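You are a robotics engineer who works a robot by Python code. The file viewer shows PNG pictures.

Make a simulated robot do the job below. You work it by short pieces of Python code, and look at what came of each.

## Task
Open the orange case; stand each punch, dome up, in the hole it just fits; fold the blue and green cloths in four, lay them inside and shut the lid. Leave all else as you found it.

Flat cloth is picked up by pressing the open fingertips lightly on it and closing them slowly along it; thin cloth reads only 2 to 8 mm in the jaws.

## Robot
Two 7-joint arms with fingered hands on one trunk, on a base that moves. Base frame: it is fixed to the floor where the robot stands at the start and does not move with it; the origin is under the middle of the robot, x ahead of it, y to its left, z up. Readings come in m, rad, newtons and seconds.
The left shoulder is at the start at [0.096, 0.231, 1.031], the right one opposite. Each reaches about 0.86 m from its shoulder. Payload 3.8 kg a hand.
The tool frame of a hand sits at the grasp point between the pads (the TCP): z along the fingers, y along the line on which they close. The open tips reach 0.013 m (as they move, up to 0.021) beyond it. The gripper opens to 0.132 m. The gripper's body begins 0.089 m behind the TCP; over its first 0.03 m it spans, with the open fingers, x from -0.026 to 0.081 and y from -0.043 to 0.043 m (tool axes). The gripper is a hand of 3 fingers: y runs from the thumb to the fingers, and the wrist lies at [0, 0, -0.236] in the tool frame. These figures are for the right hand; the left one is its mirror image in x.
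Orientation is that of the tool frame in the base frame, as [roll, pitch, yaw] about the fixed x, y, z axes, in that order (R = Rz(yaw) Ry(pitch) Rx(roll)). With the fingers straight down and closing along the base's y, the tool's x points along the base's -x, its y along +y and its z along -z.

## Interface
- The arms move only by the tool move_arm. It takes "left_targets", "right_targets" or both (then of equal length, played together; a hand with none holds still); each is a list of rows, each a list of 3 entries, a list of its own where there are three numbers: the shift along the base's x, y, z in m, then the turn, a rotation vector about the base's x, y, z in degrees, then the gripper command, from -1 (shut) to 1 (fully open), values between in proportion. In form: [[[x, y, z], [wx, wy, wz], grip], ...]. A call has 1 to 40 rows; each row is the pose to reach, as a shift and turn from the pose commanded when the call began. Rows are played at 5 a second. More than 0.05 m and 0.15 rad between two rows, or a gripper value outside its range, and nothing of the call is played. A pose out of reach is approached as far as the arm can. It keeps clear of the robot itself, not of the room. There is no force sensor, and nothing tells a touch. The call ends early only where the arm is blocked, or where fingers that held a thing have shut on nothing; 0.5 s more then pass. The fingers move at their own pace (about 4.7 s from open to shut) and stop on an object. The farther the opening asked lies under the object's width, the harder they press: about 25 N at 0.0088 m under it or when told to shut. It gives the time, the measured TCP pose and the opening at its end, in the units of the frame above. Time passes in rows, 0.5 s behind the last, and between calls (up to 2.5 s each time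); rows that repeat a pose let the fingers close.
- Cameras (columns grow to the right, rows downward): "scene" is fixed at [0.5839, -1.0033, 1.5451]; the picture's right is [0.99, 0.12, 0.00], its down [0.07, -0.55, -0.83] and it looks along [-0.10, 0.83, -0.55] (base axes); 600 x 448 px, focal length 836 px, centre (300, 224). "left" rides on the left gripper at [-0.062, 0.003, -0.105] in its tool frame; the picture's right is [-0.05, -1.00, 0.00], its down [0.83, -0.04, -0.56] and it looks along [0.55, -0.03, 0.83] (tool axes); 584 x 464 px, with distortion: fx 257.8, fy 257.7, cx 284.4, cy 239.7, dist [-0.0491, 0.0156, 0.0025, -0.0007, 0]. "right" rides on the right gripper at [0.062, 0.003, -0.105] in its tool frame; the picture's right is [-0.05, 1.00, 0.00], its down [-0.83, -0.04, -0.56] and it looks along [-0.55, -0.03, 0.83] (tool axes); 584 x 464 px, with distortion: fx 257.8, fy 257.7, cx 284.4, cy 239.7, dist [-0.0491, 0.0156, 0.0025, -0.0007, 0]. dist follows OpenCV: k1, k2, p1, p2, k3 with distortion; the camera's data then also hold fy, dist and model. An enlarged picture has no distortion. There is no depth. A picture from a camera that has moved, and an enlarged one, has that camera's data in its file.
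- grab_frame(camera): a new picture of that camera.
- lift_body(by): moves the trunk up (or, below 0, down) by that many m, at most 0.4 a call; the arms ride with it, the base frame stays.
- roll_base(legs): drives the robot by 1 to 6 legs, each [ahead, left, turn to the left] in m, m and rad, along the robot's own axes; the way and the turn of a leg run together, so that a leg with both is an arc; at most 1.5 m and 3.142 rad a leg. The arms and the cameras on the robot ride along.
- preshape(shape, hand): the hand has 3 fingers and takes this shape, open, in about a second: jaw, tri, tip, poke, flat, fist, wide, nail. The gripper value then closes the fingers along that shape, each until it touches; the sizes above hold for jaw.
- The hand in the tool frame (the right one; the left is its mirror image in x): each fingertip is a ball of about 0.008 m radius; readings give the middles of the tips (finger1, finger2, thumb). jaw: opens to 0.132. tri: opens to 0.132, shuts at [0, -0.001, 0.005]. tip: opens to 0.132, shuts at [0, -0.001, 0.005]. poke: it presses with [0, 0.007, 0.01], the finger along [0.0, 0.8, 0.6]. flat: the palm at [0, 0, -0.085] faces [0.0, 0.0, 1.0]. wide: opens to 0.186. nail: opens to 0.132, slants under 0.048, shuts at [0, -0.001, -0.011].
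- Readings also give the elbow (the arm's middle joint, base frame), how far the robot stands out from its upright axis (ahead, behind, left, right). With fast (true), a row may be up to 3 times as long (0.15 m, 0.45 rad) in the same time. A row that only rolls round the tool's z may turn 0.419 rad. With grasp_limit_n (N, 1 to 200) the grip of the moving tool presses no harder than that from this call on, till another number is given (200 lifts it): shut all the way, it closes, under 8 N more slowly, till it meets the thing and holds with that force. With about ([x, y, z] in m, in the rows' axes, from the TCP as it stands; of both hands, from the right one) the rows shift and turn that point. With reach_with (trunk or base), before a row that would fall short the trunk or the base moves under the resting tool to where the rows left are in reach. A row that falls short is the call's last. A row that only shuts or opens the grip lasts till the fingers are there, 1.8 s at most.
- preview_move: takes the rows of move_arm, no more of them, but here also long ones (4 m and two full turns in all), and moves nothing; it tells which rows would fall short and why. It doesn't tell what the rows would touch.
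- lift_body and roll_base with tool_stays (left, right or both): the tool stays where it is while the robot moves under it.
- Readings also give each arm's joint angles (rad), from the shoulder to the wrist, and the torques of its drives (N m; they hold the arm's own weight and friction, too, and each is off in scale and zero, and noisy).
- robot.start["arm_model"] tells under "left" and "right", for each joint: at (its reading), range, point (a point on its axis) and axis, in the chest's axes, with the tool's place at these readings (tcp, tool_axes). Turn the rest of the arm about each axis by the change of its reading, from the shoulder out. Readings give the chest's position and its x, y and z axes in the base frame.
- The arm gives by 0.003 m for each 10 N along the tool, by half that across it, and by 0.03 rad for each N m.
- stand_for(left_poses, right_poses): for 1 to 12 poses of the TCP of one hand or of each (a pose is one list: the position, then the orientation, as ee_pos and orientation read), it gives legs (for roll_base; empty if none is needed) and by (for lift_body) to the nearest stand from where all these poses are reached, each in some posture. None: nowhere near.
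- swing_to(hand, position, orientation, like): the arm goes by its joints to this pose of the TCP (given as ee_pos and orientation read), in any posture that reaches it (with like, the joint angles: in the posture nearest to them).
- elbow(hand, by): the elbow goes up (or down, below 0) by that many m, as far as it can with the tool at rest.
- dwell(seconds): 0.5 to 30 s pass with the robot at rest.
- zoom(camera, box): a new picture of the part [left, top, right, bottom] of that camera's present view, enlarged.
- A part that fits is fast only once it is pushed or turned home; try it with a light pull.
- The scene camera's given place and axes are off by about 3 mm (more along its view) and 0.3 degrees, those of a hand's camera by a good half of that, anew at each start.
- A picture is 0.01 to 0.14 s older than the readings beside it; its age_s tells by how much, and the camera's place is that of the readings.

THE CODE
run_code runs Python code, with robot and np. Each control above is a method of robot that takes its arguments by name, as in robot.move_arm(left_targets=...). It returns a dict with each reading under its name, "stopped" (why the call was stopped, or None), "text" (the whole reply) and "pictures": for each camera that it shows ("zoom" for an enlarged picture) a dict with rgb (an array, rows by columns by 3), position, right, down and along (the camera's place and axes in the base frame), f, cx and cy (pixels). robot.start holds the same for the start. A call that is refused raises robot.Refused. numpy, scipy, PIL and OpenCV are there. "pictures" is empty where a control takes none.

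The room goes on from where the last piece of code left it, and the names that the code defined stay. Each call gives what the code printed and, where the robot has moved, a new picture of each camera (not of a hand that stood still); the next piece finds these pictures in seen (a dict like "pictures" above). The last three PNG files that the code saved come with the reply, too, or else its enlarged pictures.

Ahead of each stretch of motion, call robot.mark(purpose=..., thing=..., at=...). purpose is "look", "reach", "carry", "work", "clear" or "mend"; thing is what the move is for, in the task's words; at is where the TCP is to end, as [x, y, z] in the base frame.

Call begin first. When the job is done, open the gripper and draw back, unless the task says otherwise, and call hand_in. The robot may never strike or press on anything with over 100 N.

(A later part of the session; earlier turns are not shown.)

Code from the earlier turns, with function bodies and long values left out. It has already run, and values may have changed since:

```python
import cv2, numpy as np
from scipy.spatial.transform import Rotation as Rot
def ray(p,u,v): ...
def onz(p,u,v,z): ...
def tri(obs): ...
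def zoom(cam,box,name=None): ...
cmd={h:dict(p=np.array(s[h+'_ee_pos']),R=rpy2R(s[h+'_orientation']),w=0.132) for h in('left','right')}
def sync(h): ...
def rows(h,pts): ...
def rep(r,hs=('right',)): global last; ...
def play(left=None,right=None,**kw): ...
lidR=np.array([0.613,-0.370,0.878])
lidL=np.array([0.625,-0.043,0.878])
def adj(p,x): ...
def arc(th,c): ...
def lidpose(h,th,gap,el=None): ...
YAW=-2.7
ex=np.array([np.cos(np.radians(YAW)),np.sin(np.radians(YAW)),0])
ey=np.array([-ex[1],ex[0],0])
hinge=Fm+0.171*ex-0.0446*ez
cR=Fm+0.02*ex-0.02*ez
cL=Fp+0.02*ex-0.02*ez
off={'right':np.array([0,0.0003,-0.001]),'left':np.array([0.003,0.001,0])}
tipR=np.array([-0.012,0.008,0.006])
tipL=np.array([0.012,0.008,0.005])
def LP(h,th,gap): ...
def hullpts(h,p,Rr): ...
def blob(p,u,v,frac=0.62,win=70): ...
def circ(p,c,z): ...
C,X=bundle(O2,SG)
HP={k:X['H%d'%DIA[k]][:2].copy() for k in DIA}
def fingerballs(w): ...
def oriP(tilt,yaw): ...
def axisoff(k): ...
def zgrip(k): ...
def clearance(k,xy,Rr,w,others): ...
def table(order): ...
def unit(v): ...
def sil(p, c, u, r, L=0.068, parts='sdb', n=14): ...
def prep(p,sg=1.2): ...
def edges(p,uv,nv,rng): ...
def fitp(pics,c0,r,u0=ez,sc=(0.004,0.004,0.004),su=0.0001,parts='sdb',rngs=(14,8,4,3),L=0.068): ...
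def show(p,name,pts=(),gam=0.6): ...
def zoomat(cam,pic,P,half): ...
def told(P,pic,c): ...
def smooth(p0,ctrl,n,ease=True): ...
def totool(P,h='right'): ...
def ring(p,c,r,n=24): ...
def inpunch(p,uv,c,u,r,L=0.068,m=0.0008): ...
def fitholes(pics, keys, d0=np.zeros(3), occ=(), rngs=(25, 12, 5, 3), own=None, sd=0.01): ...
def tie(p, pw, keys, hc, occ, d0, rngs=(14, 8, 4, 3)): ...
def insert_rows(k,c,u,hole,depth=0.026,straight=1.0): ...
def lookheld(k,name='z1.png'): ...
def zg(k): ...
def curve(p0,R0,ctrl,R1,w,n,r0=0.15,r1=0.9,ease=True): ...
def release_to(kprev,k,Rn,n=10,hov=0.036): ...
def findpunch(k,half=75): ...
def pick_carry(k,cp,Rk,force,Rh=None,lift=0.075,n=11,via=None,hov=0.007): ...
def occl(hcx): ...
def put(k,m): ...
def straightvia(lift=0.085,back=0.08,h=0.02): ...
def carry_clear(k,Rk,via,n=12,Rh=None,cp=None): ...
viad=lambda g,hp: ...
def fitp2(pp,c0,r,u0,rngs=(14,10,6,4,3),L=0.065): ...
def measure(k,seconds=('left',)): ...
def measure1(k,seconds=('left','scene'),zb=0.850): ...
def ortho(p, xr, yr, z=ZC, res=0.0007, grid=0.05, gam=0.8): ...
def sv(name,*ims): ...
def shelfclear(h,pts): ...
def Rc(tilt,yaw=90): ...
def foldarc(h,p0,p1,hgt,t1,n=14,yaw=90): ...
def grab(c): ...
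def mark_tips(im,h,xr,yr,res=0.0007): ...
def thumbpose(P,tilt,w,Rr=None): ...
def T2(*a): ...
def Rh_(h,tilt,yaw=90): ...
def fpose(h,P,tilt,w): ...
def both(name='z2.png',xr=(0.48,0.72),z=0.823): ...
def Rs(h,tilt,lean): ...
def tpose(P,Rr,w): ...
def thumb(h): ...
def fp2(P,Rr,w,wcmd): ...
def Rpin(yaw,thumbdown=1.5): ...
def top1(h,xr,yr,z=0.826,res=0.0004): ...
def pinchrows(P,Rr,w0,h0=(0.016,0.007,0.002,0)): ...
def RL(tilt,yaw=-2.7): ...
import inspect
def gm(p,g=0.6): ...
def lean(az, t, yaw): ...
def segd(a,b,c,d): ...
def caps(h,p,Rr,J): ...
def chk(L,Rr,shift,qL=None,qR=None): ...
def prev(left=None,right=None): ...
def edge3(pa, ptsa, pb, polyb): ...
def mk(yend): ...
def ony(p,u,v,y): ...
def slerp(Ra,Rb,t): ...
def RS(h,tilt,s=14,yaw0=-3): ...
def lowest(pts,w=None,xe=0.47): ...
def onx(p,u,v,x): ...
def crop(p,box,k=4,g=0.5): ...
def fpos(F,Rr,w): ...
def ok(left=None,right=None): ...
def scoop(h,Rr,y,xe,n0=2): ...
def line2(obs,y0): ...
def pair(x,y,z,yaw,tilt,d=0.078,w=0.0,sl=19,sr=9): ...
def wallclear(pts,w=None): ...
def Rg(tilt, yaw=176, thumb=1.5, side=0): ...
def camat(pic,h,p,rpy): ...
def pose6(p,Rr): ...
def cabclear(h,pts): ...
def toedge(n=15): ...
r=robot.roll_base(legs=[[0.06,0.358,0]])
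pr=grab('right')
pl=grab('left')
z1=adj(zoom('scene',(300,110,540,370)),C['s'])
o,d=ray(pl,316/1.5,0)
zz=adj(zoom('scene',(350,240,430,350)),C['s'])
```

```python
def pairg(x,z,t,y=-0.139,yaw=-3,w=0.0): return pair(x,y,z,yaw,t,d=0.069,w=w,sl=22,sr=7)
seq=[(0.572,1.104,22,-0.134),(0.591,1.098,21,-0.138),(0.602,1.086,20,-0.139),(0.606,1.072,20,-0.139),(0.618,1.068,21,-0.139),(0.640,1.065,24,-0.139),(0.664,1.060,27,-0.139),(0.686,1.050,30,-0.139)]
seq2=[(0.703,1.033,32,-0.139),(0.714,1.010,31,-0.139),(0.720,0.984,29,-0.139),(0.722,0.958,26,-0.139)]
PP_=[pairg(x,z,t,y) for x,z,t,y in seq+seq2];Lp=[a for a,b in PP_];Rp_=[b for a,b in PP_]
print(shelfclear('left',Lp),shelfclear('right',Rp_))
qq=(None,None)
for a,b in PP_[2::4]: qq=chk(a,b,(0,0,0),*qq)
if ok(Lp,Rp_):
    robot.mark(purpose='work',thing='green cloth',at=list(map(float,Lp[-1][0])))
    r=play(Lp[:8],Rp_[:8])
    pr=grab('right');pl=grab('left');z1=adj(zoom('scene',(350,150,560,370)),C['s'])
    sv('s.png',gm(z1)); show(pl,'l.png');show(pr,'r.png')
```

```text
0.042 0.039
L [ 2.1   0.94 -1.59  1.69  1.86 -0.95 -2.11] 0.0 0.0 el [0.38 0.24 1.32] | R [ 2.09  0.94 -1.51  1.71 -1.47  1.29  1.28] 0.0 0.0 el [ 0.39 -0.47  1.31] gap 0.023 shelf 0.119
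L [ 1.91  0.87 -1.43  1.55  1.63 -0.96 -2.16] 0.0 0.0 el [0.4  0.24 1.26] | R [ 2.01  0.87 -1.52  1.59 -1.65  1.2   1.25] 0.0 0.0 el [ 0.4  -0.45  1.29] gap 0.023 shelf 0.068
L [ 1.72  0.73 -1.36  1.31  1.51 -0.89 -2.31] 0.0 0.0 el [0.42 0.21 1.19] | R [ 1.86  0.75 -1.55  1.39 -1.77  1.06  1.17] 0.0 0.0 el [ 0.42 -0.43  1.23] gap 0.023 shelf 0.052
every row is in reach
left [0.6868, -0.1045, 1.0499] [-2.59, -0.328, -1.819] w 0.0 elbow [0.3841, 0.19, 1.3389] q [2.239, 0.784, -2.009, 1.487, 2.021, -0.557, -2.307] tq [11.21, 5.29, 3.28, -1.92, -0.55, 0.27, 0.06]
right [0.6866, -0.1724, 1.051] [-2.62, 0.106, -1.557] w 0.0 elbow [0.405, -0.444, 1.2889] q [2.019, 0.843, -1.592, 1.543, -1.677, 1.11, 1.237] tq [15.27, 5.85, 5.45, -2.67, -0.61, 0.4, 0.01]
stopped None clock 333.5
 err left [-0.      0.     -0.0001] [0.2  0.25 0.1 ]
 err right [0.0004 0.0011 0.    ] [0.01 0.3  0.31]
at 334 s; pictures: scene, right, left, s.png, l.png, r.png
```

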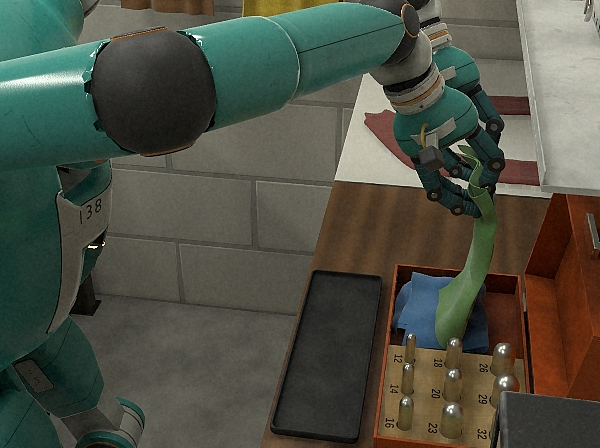

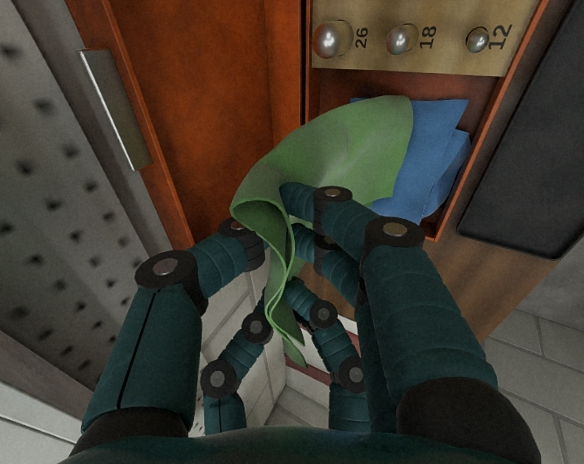

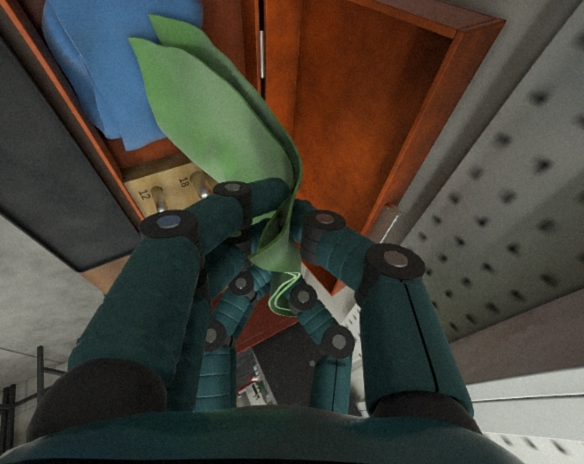

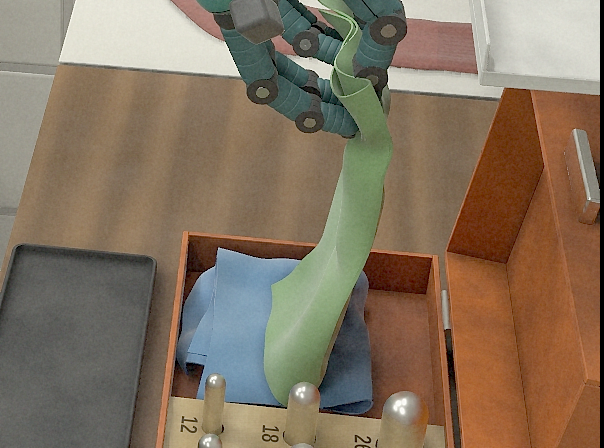

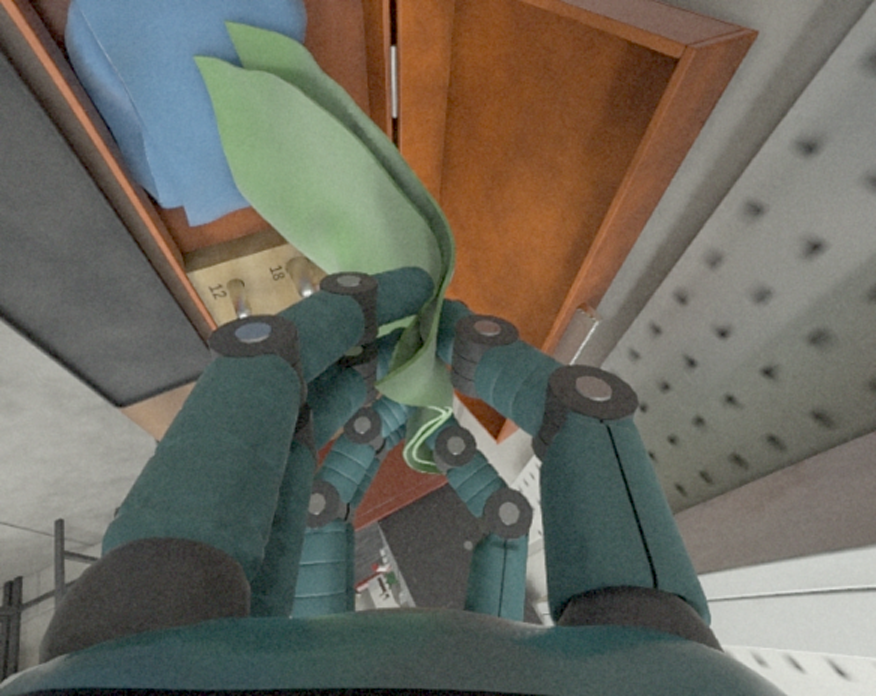

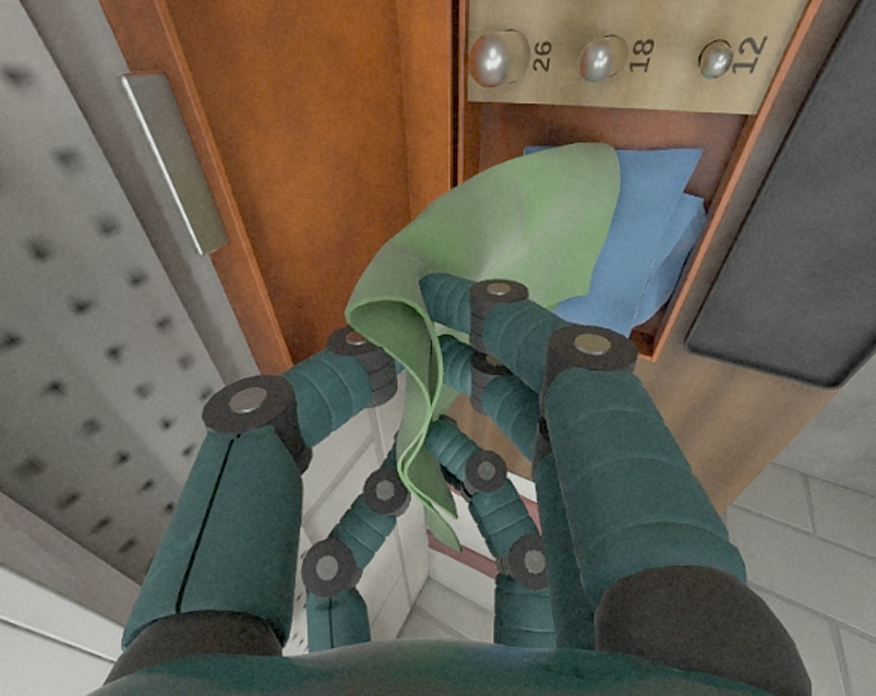

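```python
seq=[(0.672,1.068,27),(0.648,1.079,24),(0.623,1.081,21),(0.606,1.078,19),(0.601,1.074,18)]
PP_=[pairg(x,z,t) for x,z,t in seq];Lp=[a for a,b in PP_];Rp_=[b for a,b in PP_]
robot.mark(purpose='mend',thing='green cloth',at=list(map(float,Lp[-1][0])))
r=play(Lp,Rp_)
```

```text
left [0.6024, -0.1052, 1.0744] [-2.8, -0.368, -1.754] w 0.0 elbow [0.3609, 0.2139, 1.3651] q [2.33, 0.887, -1.953, 1.665, 2.166, -0.735, -2.269] tq [10.16, 5.0, 3.6, -1.93, -0.51, 0.13, 0.1]
right [0.601, -0.1726, 1.0752] [-2.824, 0.117, -1.583] w 0.0 elbow [0.3889, -0.462, 1.314] q [2.094, 0.927, -1.539, 1.696, -1.435, 1.265, 1.265] tq [14.18, 4.44, 5.8, -3.12, -0.29, 0.58, -0.08]
stopped None clock 335.7
 err left [ 0.0006 -0.0007  0.0004] [-0.25 -0.2  -0.29]
 err right [-0.0002  0.0009  0.0002] [ 0.05 -0.07  0.12]
at 336 s; pictures: scene, right, left
```

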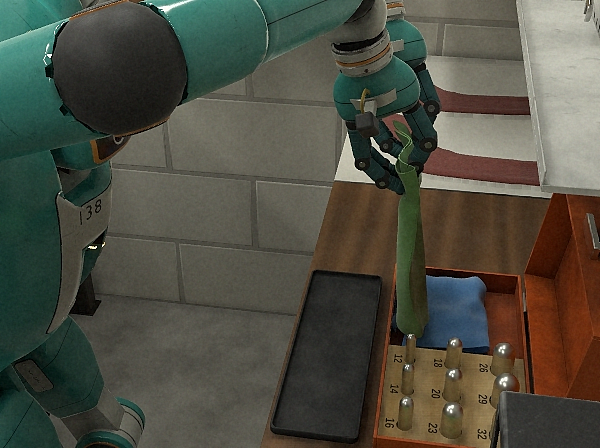

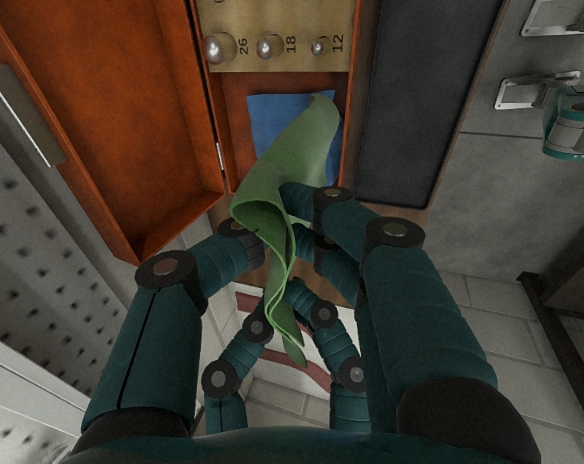

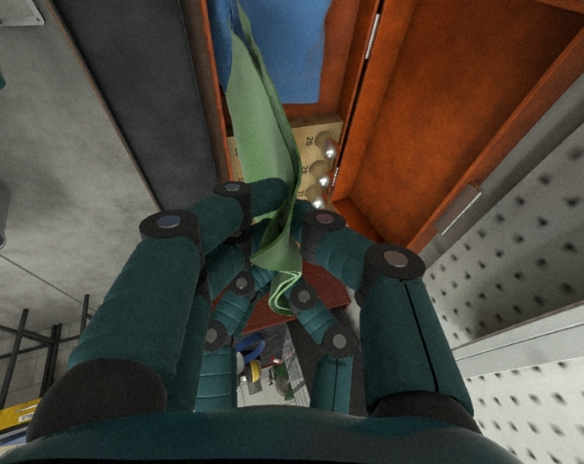

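```python
pr=grab('right');pl=grab('left');z1=adj(zoom('scene',(370,220,510,370)),C['s'])
sv('s.png',gm(z1)); show(pl,'l.png');show(pr,'r.png')
```

```text
at 338 s; pictures: s.png, l.png, r.png
```

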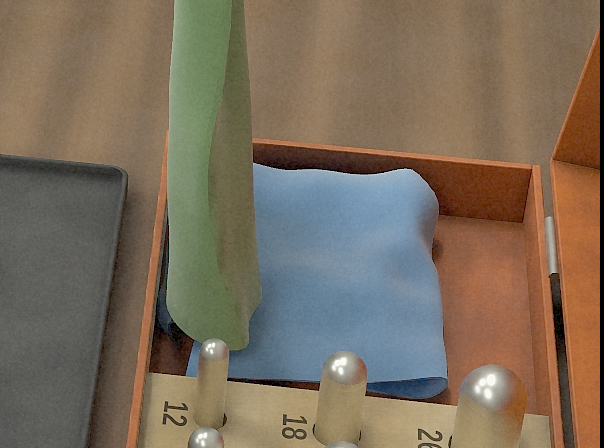

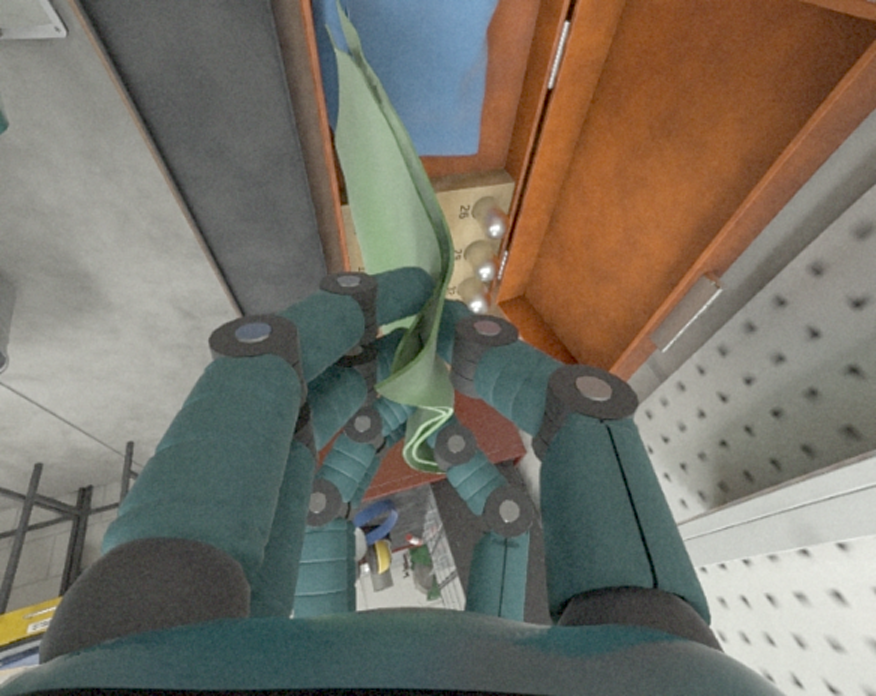

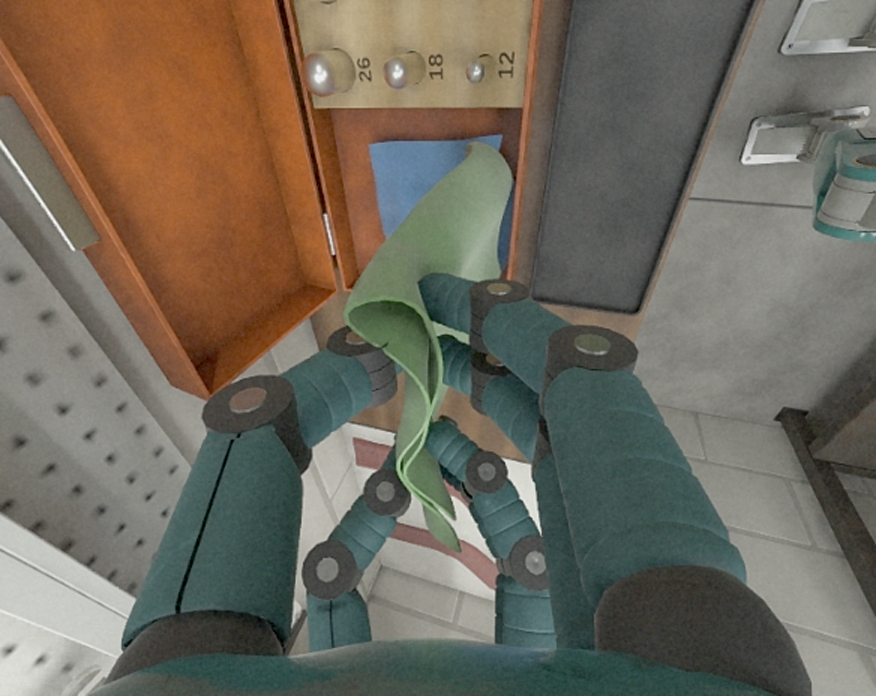

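```python
seq=[(0.602,1.061,18),(0.611,1.052,19),(0.632,1.046,22),(0.655,1.038,25),(0.677,1.026,27),(0.695,1.009,28),(0.708,0.989,28),(0.716,0.969,27),(0.719,0.953,26)]
PP_=[pairg(x,z,t) for x,z,t in seq];Lp=[a for a,b in PP_];Rp_=[b for a,b in PP_]
print(shelfclear('left',Lp),shelfclear('right',Rp_))
if ok(Lp,Rp_):
    robot.mark(purpose='work',thing='green cloth',at=list(map(float,Lp[-1][0])))
    r=play(Lp,Rp_)
    pr=grab('right');pl=grab('left');z1=adj(zoom('scene',(370,190,550,370)),C['s'])
    sv('s.png',gm(z1)); show(pl,'l.png');show(pr,'r.png')
```

```text
0.053 0.05
every row is in reach
left [0.7196, -0.1048, 0.9537] [-2.651, -0.346, -1.799] w 0.0 elbow [0.4178, 0.169, 1.2639] q [2.012, 0.656, -1.969, 1.257, 2.077, -0.536, -2.47] tq [11.97, 6.01, 3.51, -1.63, -0.39, 0.5, 0.05]
right [0.7191, -0.1727, 0.9547] [-2.684, 0.11, -1.566] w 0.0 elbow [0.4269, -0.4179, 1.2331] q [1.873, 0.714, -1.646, 1.33, -1.682, 0.991, 1.14] tq [16.68, 5.81, 5.64, -2.83, -0.39, 0.33, -0.08]
stopped None clock 340.6
 err left [-0.0002 -0.0003  0.0007] [-0.22 -0.3   0.09]
 err right [-0.0001  0.0008  0.0007] [ 0.01 -0.05  0.19]
at 341 s; pictures: scene, right, left, s.png, l.png, r.png
```

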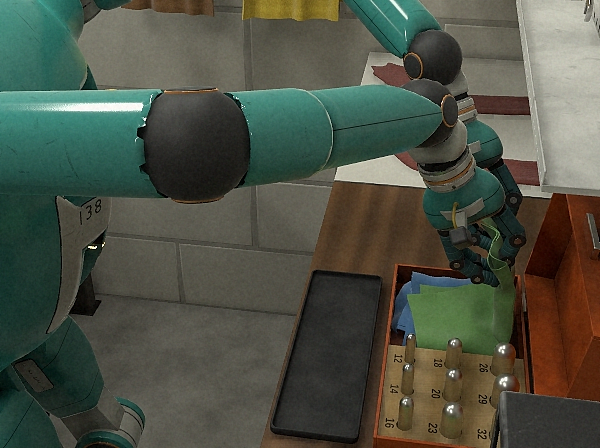

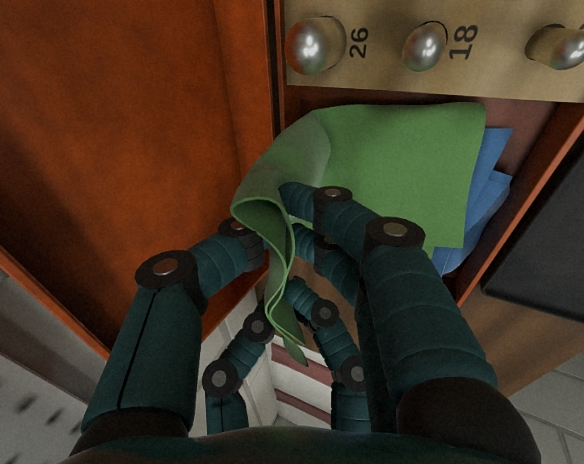

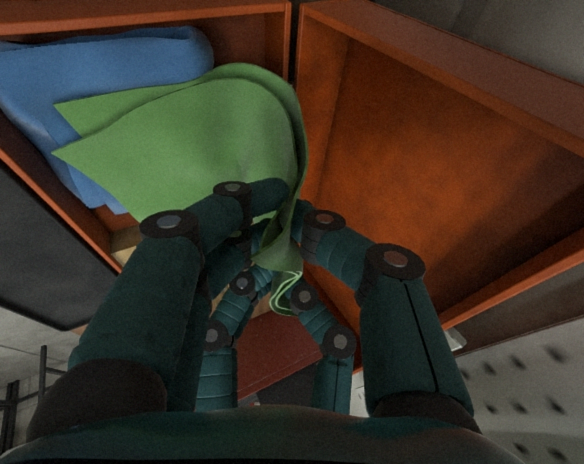

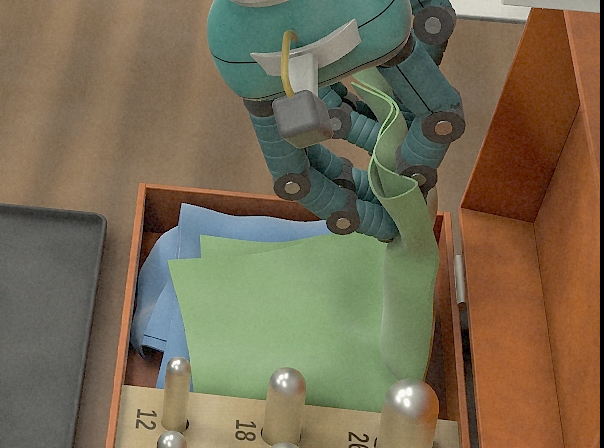

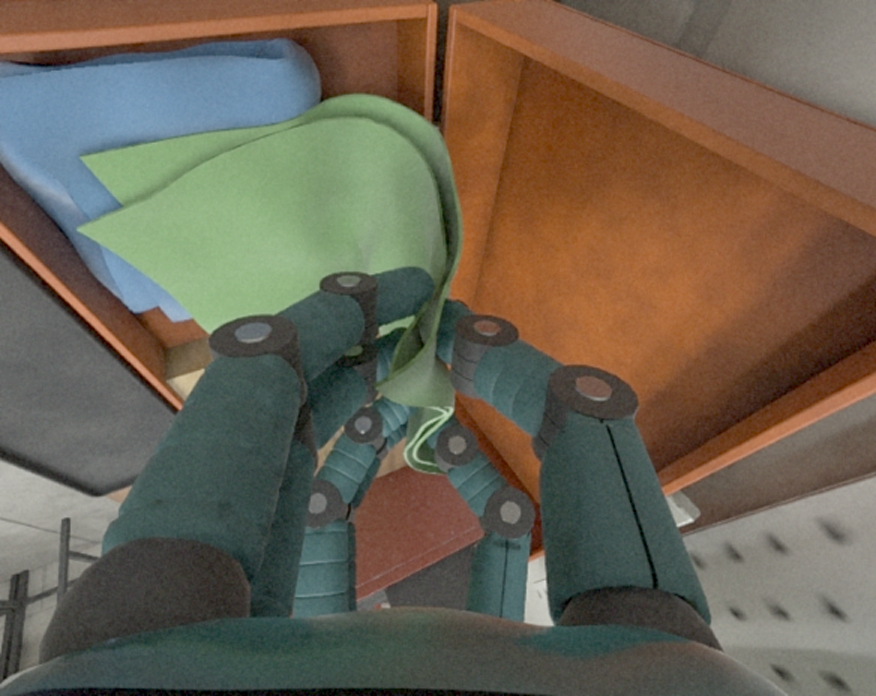

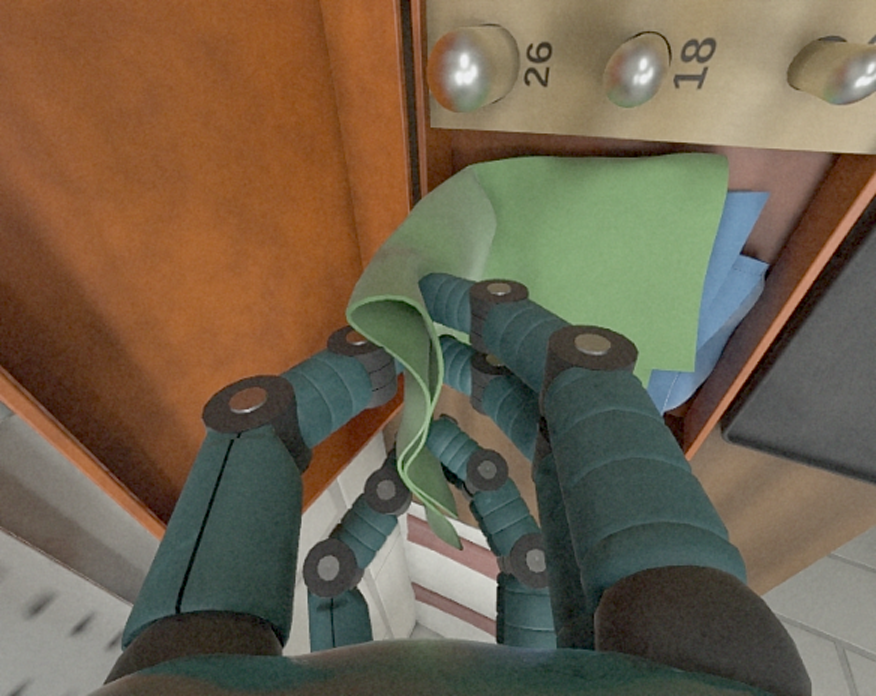

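```python
print(tri([(z1,168,259),(pl,77/1.5,230/1.5),(pr,694/1.5,371/1.5)]),tri([(z1,200,235),(pl,80/1.5,157/1.5)]),onz(pr,727/1.5,157/1.5,0.85).round(3))
seq=[(0.708,0.951,26,-0.140),(0.694,0.942,26,-0.142),(0.681,0.929,27,-0.144),(0.671,0.913,28,-0.146),(0.665,0.896,29,-0.147),(0.662,0.880,30,-0.147)]
PP_=[pairg(x,z,t,y) for x,z,t,y in seq];Lp=[a for a,b in PP_];Rp_=[b for a,b in PP_]
print(wallclear(PP_[-1]),wallclear(PP_[-1],0.03))
B=fingerballs(0.03);Q=Rp_[-1][0]+Rp_[-1][1].apply(B[:,:3]);print('min y',(Q[:,1]-B[:,3]).min(),{k:np.round(v,3) for k,v in HP.items() if k in(12,18,26)})
```

```text
(array([ 0.6182, -0.1014,  0.8488]), [0.0016, 0.0015, 0.003]) (array([ 0.634 , -0.0774,  0.8483]), [0.0003, 0.0003]) [ 0.64  -0.205  0.85 ]
[(0.026, 0.042, 0.858), (0.031, 0.116, 0.862)] [(0.02, 0.04, 0.853), (0.025, 0.115, 0.856)]
min y -0.20774097067211714 {}
at 341 s; pictures: none, as the robot has not moved
```

```python
seq=[(0.708,0.951,26,-0.141),(0.694,0.942,26,-0.143),(0.681,0.929,27,-0.145),(0.670,0.913,28,-0.147),(0.663,0.896,29,-0.148),(0.660,0.879,30,-0.148)]
PP_=[pairg(x,z,t,y) for x,z,t,y in seq];Lp=[a for a,b in PP_];Rp_=[b for a,b in PP_]
if ok(Lp,Rp_):
    robot.mark(purpose='work',thing='green cloth',at=list(map(float,Lp[-1][0])))
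    r=play(Lp,Rp_)
    pr=grab('right');pl=grab('left');z1=adj(zoom('scene',(370,210,550,370)),C['s'])
    sv('s.png',gm(z1)); show(pl,'l.png');show(pr,'r.png')
```

```text
every row is in reach
left [0.6604, -0.1132, 0.8794] [-2.588, -0.328, -1.825] w 0.0 elbow [0.416, 0.1391, 1.2811] q [2.11, 0.562, -2.299, 1.55, 1.262, -0.166, -1.478] tq [11.27, 5.96, 2.71, -1.85, -0.18, -0.29, 0.0]
right [0.6602, -0.1813, 0.8804] [-2.618, 0.108, -1.56] w 0.0 elbow [0.422, -0.4471, 1.2109] q [1.792, 0.78, -1.754, 1.656, -2.051, 0.909, 1.553] tq [15.3, 6.45, 5.29, -1.73, -0.41, 0.67, -0.01]
stopped None clock 342.5
 err left [-0.0004  0.0003  0.0004] [ 0.18  0.14 -0.21]
 err right [0.     0.0012 0.0004] [0.13 0.19 0.13]
at 343 s; pictures: scene, right, left, s.png, l.png, r.png
```

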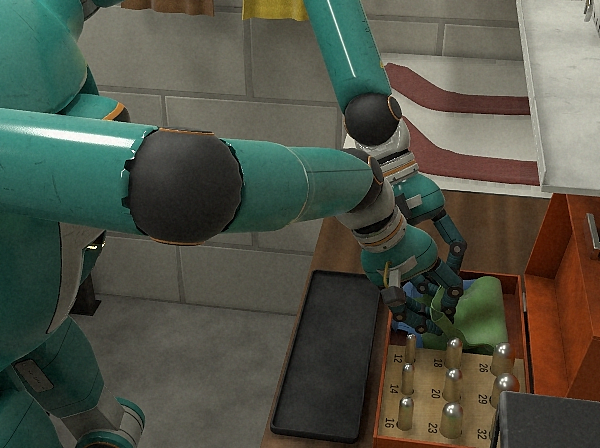

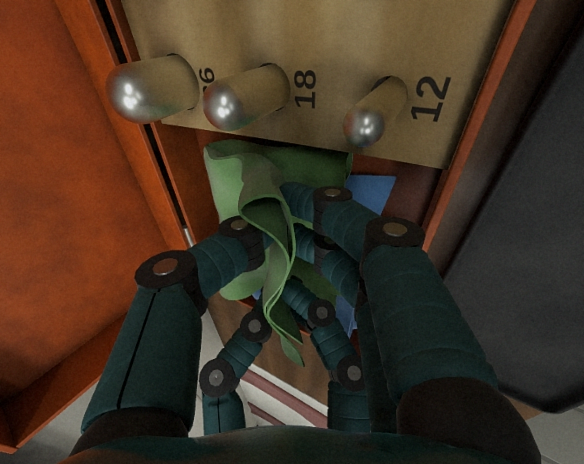

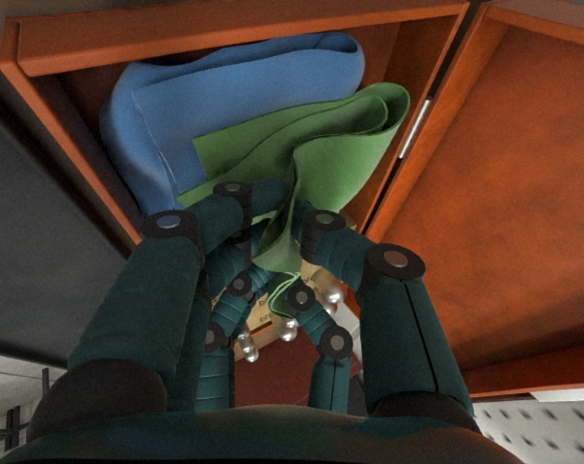

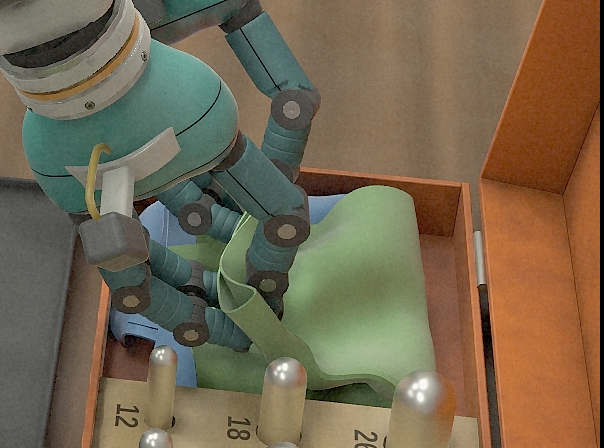

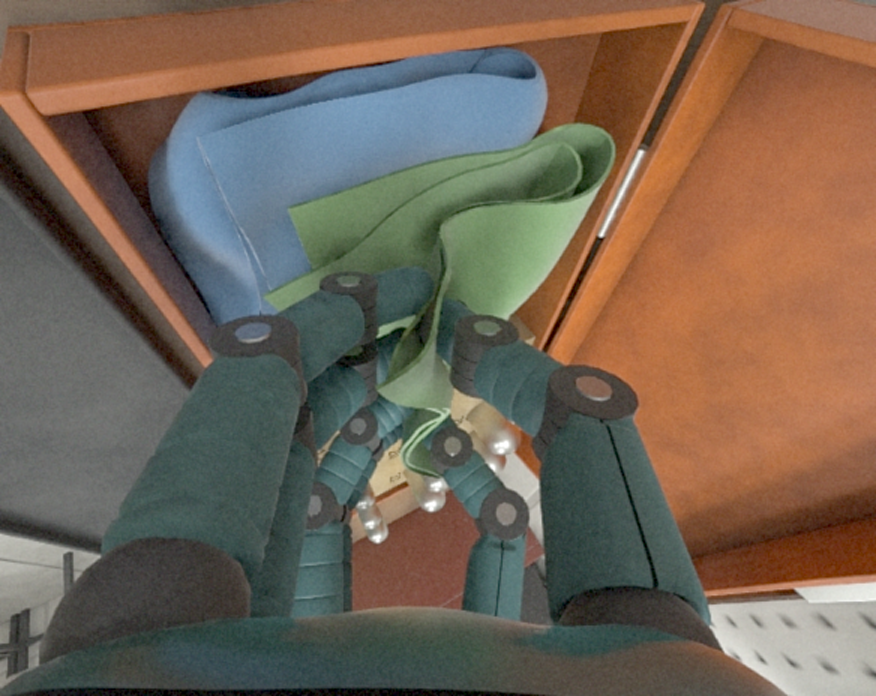

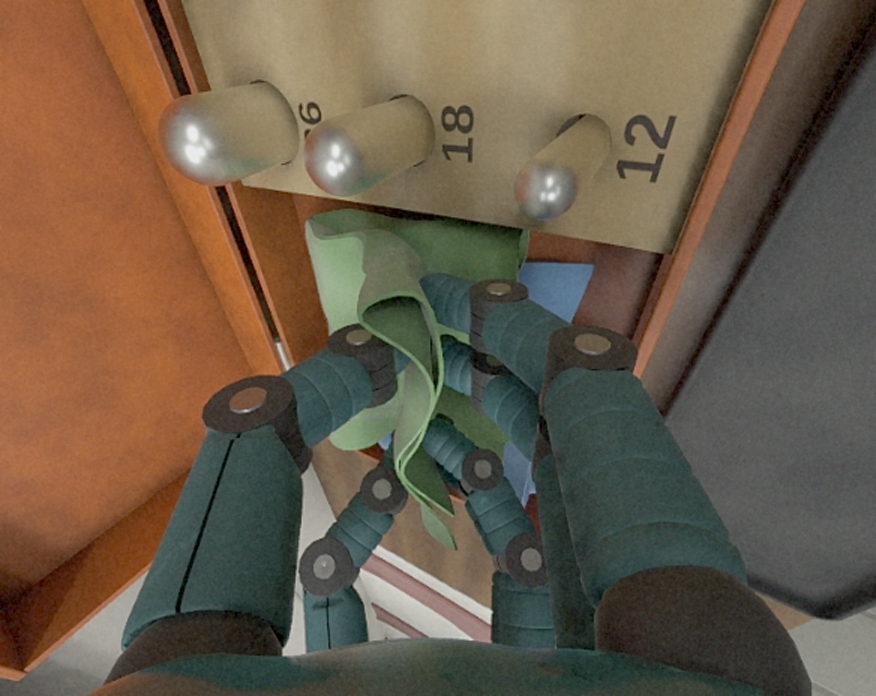

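```python
seq=[(0.659,0.880,30,0.0),(0.659,0.881,30,0.03),(0.653,0.890,30,0.03),(0.644,0.905,30,0.03),(0.634,0.928,30,0.03)]
PP_=[pairg(x,z,t,-0.147,w=w) for x,z,t,w in seq];Lp=[a for a,b in PP_];Rp_=[b for a,b in PP_]
print(wallclear(Lp))
if ok(Lp,Rp_):
    robot.mark(purpose='clear',thing='green cloth',at=list(map(float,Lp[-1][0])))
    r=play(Lp,Rp_)
    pr=grab('right');pl=grab('left');z1=adj(zoom('scene',(370,210,550,370)),C['s'])
    sv('s.png',gm(z1)); show(pl,'l.png');show(pr,'r.png')
```

```text
[(0.025, 0.042, 0.858), (0.019, 0.041, 0.854), (0.024, 0.046, 0.863), (0.033, 0.056, 0.878), (0.049, 0.072, 0.901)]
every row is in reach
left [0.6353, -0.1119, 0.9278] [-2.585, -0.333, -1.824] w 0.0316 elbow [0.4018, 0.1721, 1.31] q [2.173, 0.696, -2.19, 1.717, 1.267, -0.295, -1.511] tq [10.99, 4.92, 4.15, -0.93, -0.23, 0.58, 0.0]
right [0.6348, -0.181, 0.9281] [-2.619, 0.108, -1.562] w 0.0316 elbow [0.4121, -0.4609, 1.243] q [1.88, 0.857, -1.723, 1.805, -1.997, 0.993, 1.587] tq [15.31, 3.92, 6.31, -1.72, -0.31, -0.01, -0.09]
stopped None clock 344.1
 err left [ 0.0005  0.0006 -0.0002] [-0.14  0.06 -0.09]
 err right [ 0.0006  0.0005 -0.0009] [0.13 0.24 0.02]
at 344 s; pictures: scene, right, left, s.png, l.png, r.png
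```

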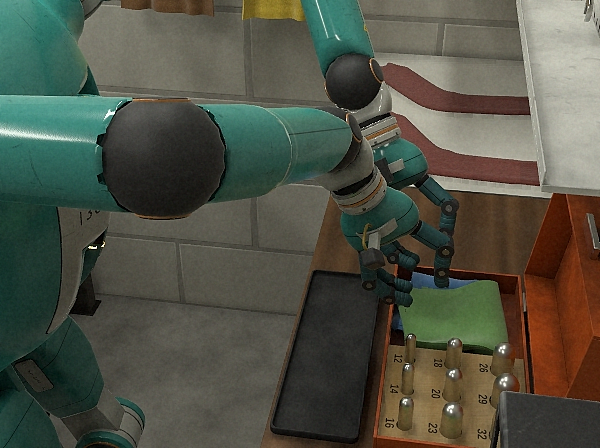

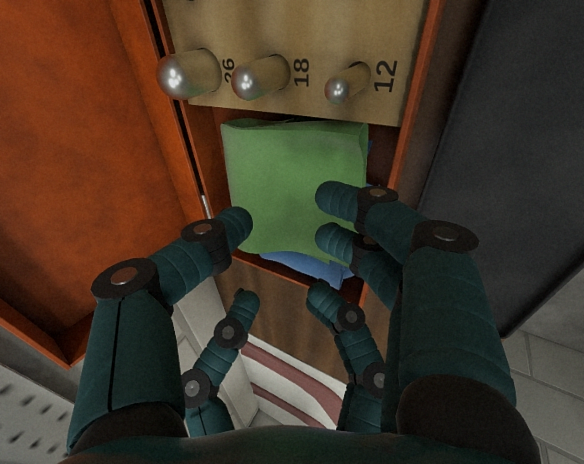

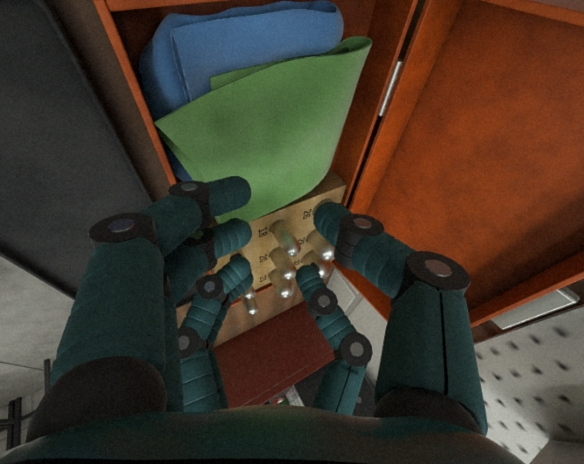

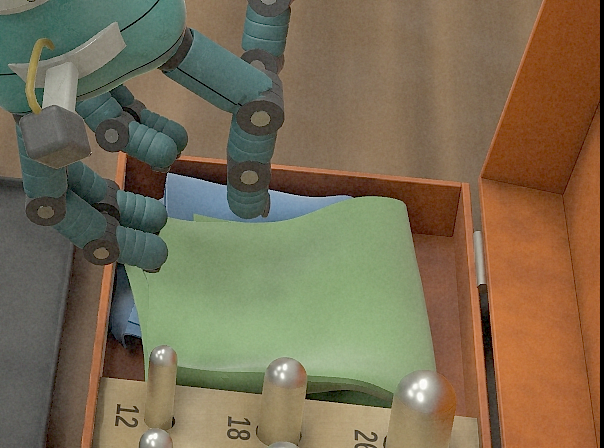

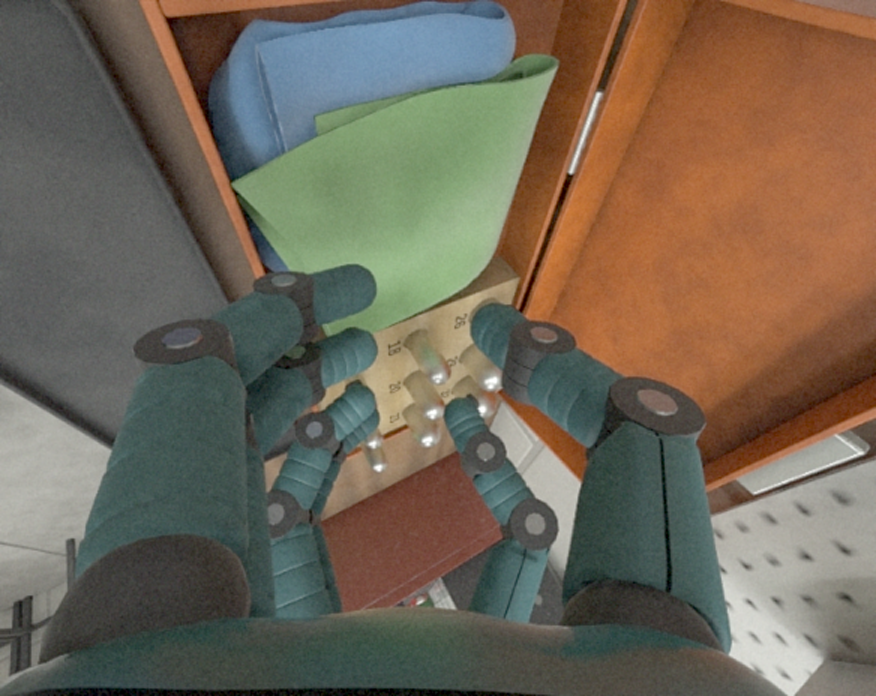

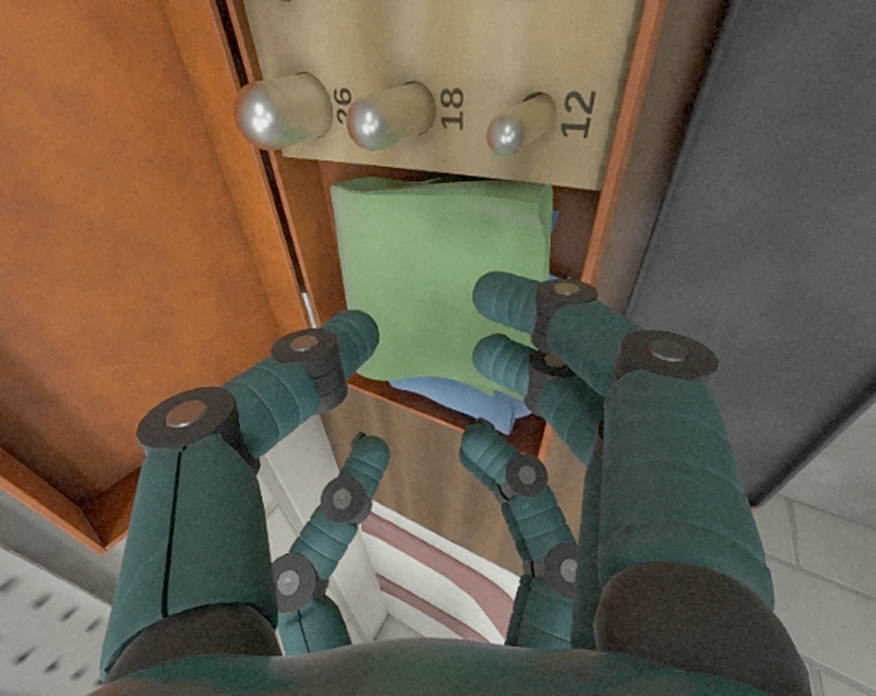

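```python
za=zoom('left',(120,70,240,190));zb=adj(zoom('scene',(385,270,445,335)),C['s'])
sv('z1.png',gm(za,0.5),gm(zb,0.5))
print(onz(pl,233/1.5,183/1.5,0.854).round(4),onz(pl,233/1.5,183/1.5,0.86).round(4))
print('wall inner edge',[onz(pl,u/1.5,v/1.5,0.854).round(4) for u,v in[(175,30),(243,215)]])
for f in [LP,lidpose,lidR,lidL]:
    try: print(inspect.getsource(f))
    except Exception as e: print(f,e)
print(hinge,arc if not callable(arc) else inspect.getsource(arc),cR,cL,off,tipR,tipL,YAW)
```

```text
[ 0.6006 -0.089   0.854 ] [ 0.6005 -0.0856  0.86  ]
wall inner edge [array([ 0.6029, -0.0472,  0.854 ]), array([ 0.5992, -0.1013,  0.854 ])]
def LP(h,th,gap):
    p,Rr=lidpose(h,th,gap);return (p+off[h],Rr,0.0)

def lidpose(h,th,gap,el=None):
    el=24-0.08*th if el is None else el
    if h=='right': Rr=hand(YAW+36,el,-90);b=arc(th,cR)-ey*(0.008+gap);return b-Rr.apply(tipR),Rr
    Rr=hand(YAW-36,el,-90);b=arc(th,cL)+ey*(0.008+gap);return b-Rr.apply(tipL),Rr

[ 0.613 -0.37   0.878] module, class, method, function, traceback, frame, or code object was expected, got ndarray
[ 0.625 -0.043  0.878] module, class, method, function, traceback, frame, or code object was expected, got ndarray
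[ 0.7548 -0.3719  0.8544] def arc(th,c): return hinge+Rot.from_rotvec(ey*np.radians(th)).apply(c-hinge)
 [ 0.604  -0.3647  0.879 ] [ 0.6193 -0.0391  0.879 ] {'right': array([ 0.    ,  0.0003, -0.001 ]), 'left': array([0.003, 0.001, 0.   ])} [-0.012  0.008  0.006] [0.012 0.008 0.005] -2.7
at 344 s; pictures: z1.png
```

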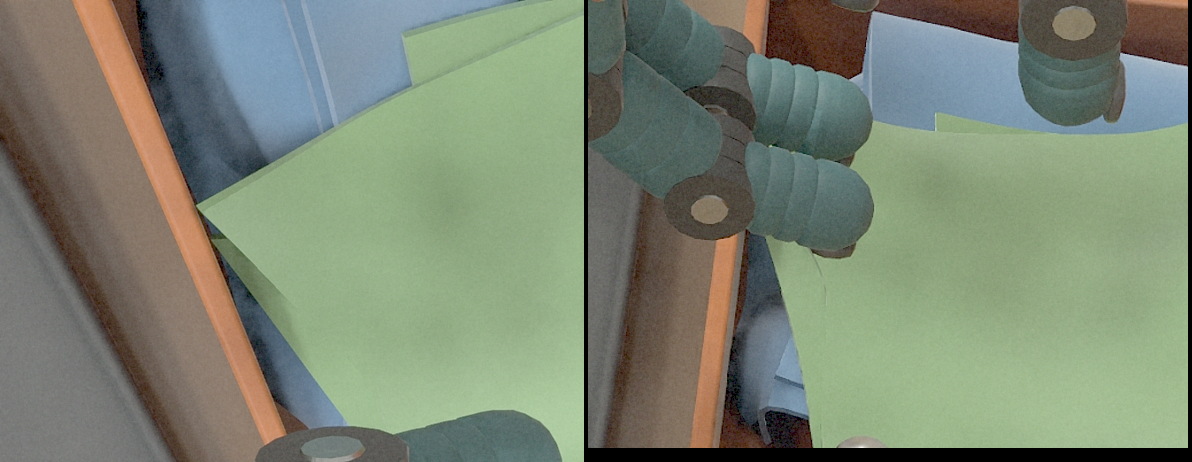

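```python
def tolid(o=np.zeros(3),n=13,gap=0.022):
    a=LP('left',100,gap);b=LP('right',100,gap)
    Lp=curve(cmd['left']['p'],cmd['left']['R'],[np.array([0.64,-0.03,0.98])+o*0.3,np.array([0.72,0.02,1.0])+o,a[0]+o],a[1],0.0,n,0.0,0.8,ease=False)
    Rp_=curve(cmd['right']['p'],cmd['right']['R'],[np.array([0.62,-0.33,0.99])+o*0.3,np.array([0.68,-0.45,1.0])+o,b[0]+o],b[1],0.0,n,0.0,0.8,ease=False)
    return Lp,Rp_
print(LP('left',100,0)[0],LP('right',100,0)[0],LP('left',0,0)[0],LP('right',0,0)[0])
for o in [(0,0,0),(0,-0.09,0),(-0.02,-0.09,0.1)]:
    o=np.array(o,float);Lp,Rp_=tolid(o);ths=range(100,-1,-10)
    print(o);ok(Lp+[(LP('left',t,0)[0]+o,*LP('left',t,0)[1:]) for t in ths],Rp_+[(LP('right',t,0)[0]+o,*LP('right',t,0)[1:]) for t in ths])
    qq=(None,None)
    for t in(100,50,0): qq=chk(LP('left',t,0),LP('right',t,0),tuple(-o),*qq)
```

```text
[ 0.8294 -0.0286  1.0079] [ 0.8084 -0.3939  1.0072] [ 0.6292 -0.0199  0.8883] [ 0.6083 -0.3837  0.8877]
[0. 0. 0.]
every row is in reach
L [ 1.58  0.83 -1.53  1.14  0.48  0.06 -1.96] 0.0 0.0 el [0.4  0.25 1.16] | R [ 1.63  1.19 -1.82  1.23 -2.22 -0.33  0.88] 0.0 0.0 el [ 0.35 -0.57  1.2 ] gap 0.368 shelf 0.062
L [ 1.42  1.12 -1.38  1.8   0.23 -0.31 -1.8 ] 0.0 0.0 el [0.35 0.34 1.16] | R [ 1.57  1.53 -1.77  1.84 -1.34 -0.19 -0.14] 0.0 0.0 el [ 0.27 -0.63  1.23] gap 0.362 shelf 0.118
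L [ 1.13  1.09 -1.32  1.93 -0.07 -0.43 -1.71] 0.0 0.0 el [0.32 0.36 1.09] | R [ 1.24  1.51 -1.68  1.96 -1.1  -0.34 -0.56] 0.0 0.0 el [ 0.25 -0.65  1.18] gap 0.357 shelf 0.24
[ 0.   -0.09  0.  ]
every row is in reach
L [ 1.61  0.65 -1.49  1.08  0.36 -0.08 -1.85] 0.0 0.0 el [0.42 0.29 1.15] | R [ 1.62  1.2  -1.97  0.98 -2.37 -0.61  1.11] 0.0 0.0 el [ 0.35 -0.48  1.2 ] gap 0.368 shelf 0.062
L [ 1.51  0.9  -1.41  1.75  0.2  -0.49 -1.73] 0.0 0.0 el [0.39 0.37 1.15] | R [ 1.57  1.61 -1.85  1.65 -2.27 -0.35  0.79] 0.0 0.0 el [ 0.24 -0.55  1.23] gap 0.362 shelf 0.118
L [ 1.26  0.87 -1.42  1.89 -0.05 -0.62 -1.68] 0.0 0.0 el [0.37 0.38 1.08] | R [ 1.15  1.61 -1.64  1.78 -1.93 -0.37  0.27] 0.0 0.0 el [ 0.22 -0.57  1.19] gap 0.357 shelf 0.24
[-0.02 -0.09  0.1 ]
every row is in reach
L [ 1.87  0.78 -1.67  1.28  0.54 -0.14 -1.78] 0.0 0.0 el [0.43 0.31 1.14] | R [ 1.92  1.36 -2.11  1.18 -2.51 -0.54  1.3 ] 0.0 0.0 el [ 0.34 -0.5   1.17] gap 0.368 shelf 0.062
L [ 1.81  1.02 -1.53  1.9   0.44 -0.53 -1.71] 0.0 0.0 el [0.4  0.38 1.14] | R [ 2.13  1.76 -2.22  1.77 -2.77 -0.29  1.37] 0.0 0.0 el [ 0.22 -0.56  1.18] gap 0.362 shelf 0.118
L [ 1.53  1.   -1.48  2.11  0.18 -0.74 -1.65] 0.0 0.0 el [0.39 0.4  1.07] | R [ 1.53  1.85 -1.85  1.98 -2.22 -0.24  0.63] 0.0 0.0 el [ 0.19 -0.57  1.15] gap 0.357 shelf 0.24
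at 344 s; pictures: scene
```

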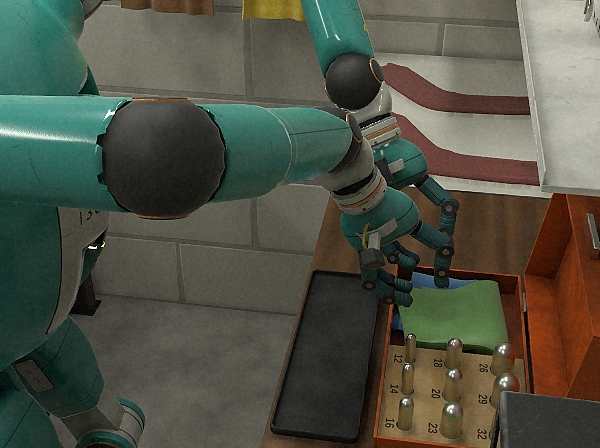

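```python
Lp,Rp_=tolid(n=12,gap=0.015)
def lidclear(h,pts,th=100):
    out=[]
    for p,Rr,w in pts:
        sx=1 if h=='right' else -1
        B=np.array([tuple(b) for b in fingerballs(0.02)]+[(sx*0.065,0,-0.108,0.024),(0,0,-0.11,0.047)]);Q=p+Rr.apply(B[:,:3])
        q=Rot.from_rotvec(-ey*np.radians(th)).apply(Q-hinge);u=q@ex;v=q@ey;z=q[:,2]
        d=np.sqrt(np.maximum(0,np.maximum(u,-0.185-u))**2+np.maximum(0,np.maximum(-v,v-0.326))**2+np.maximum(0,np.maximum(-z,z-0.045))**2)-B[:,3]
        out.append((round(float(d.min()),3),round(float((Q[:,2]-B[:,3]).min()),3)))
    return out
print(lidclear('left',Lp),lidclear('right',Rp_),shelfclear('left',Lp),shelfclear('right',Rp_),sep='\n')
print(max(float(np.linalg.norm(b[0]-a[0])) for X_ in(Lp,Rp_) for a,b in zip(X_,X_[1:])),max(float(np.linalg.norm((b[1]*a[1].inv()).as_rotvec())) for X_ in(Lp,Rp_) for a,b in zip(X_,X_[1:])))
g_=ok(Lp,Rp_)
```

```text
[(0.119, 0.915), (0.117, 0.925), (0.112, 0.934), (0.104, 0.943), (0.094, 0.95), (0.083, 0.955), (0.071, 0.959), (0.058, 0.96), (0.044, 0.961), (0.032, 0.962), (0.023, 0.965), (0.018, 0.967)]
[(0.119, 0.92), (0.119, 0.931), (0.117, 0.94), (0.111, 0.949), (0.102, 0.956), (0.091, 0.96), (0.077, 0.963), (0.064, 0.963), (0.051, 0.962), (0.038, 0.962), (0.026, 0.965), (0.017, 0.967)]
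0.062
0.128
0.036925687191936736 0.09660900542781353
every row is in reach
at 344 s; pictures: scene
```

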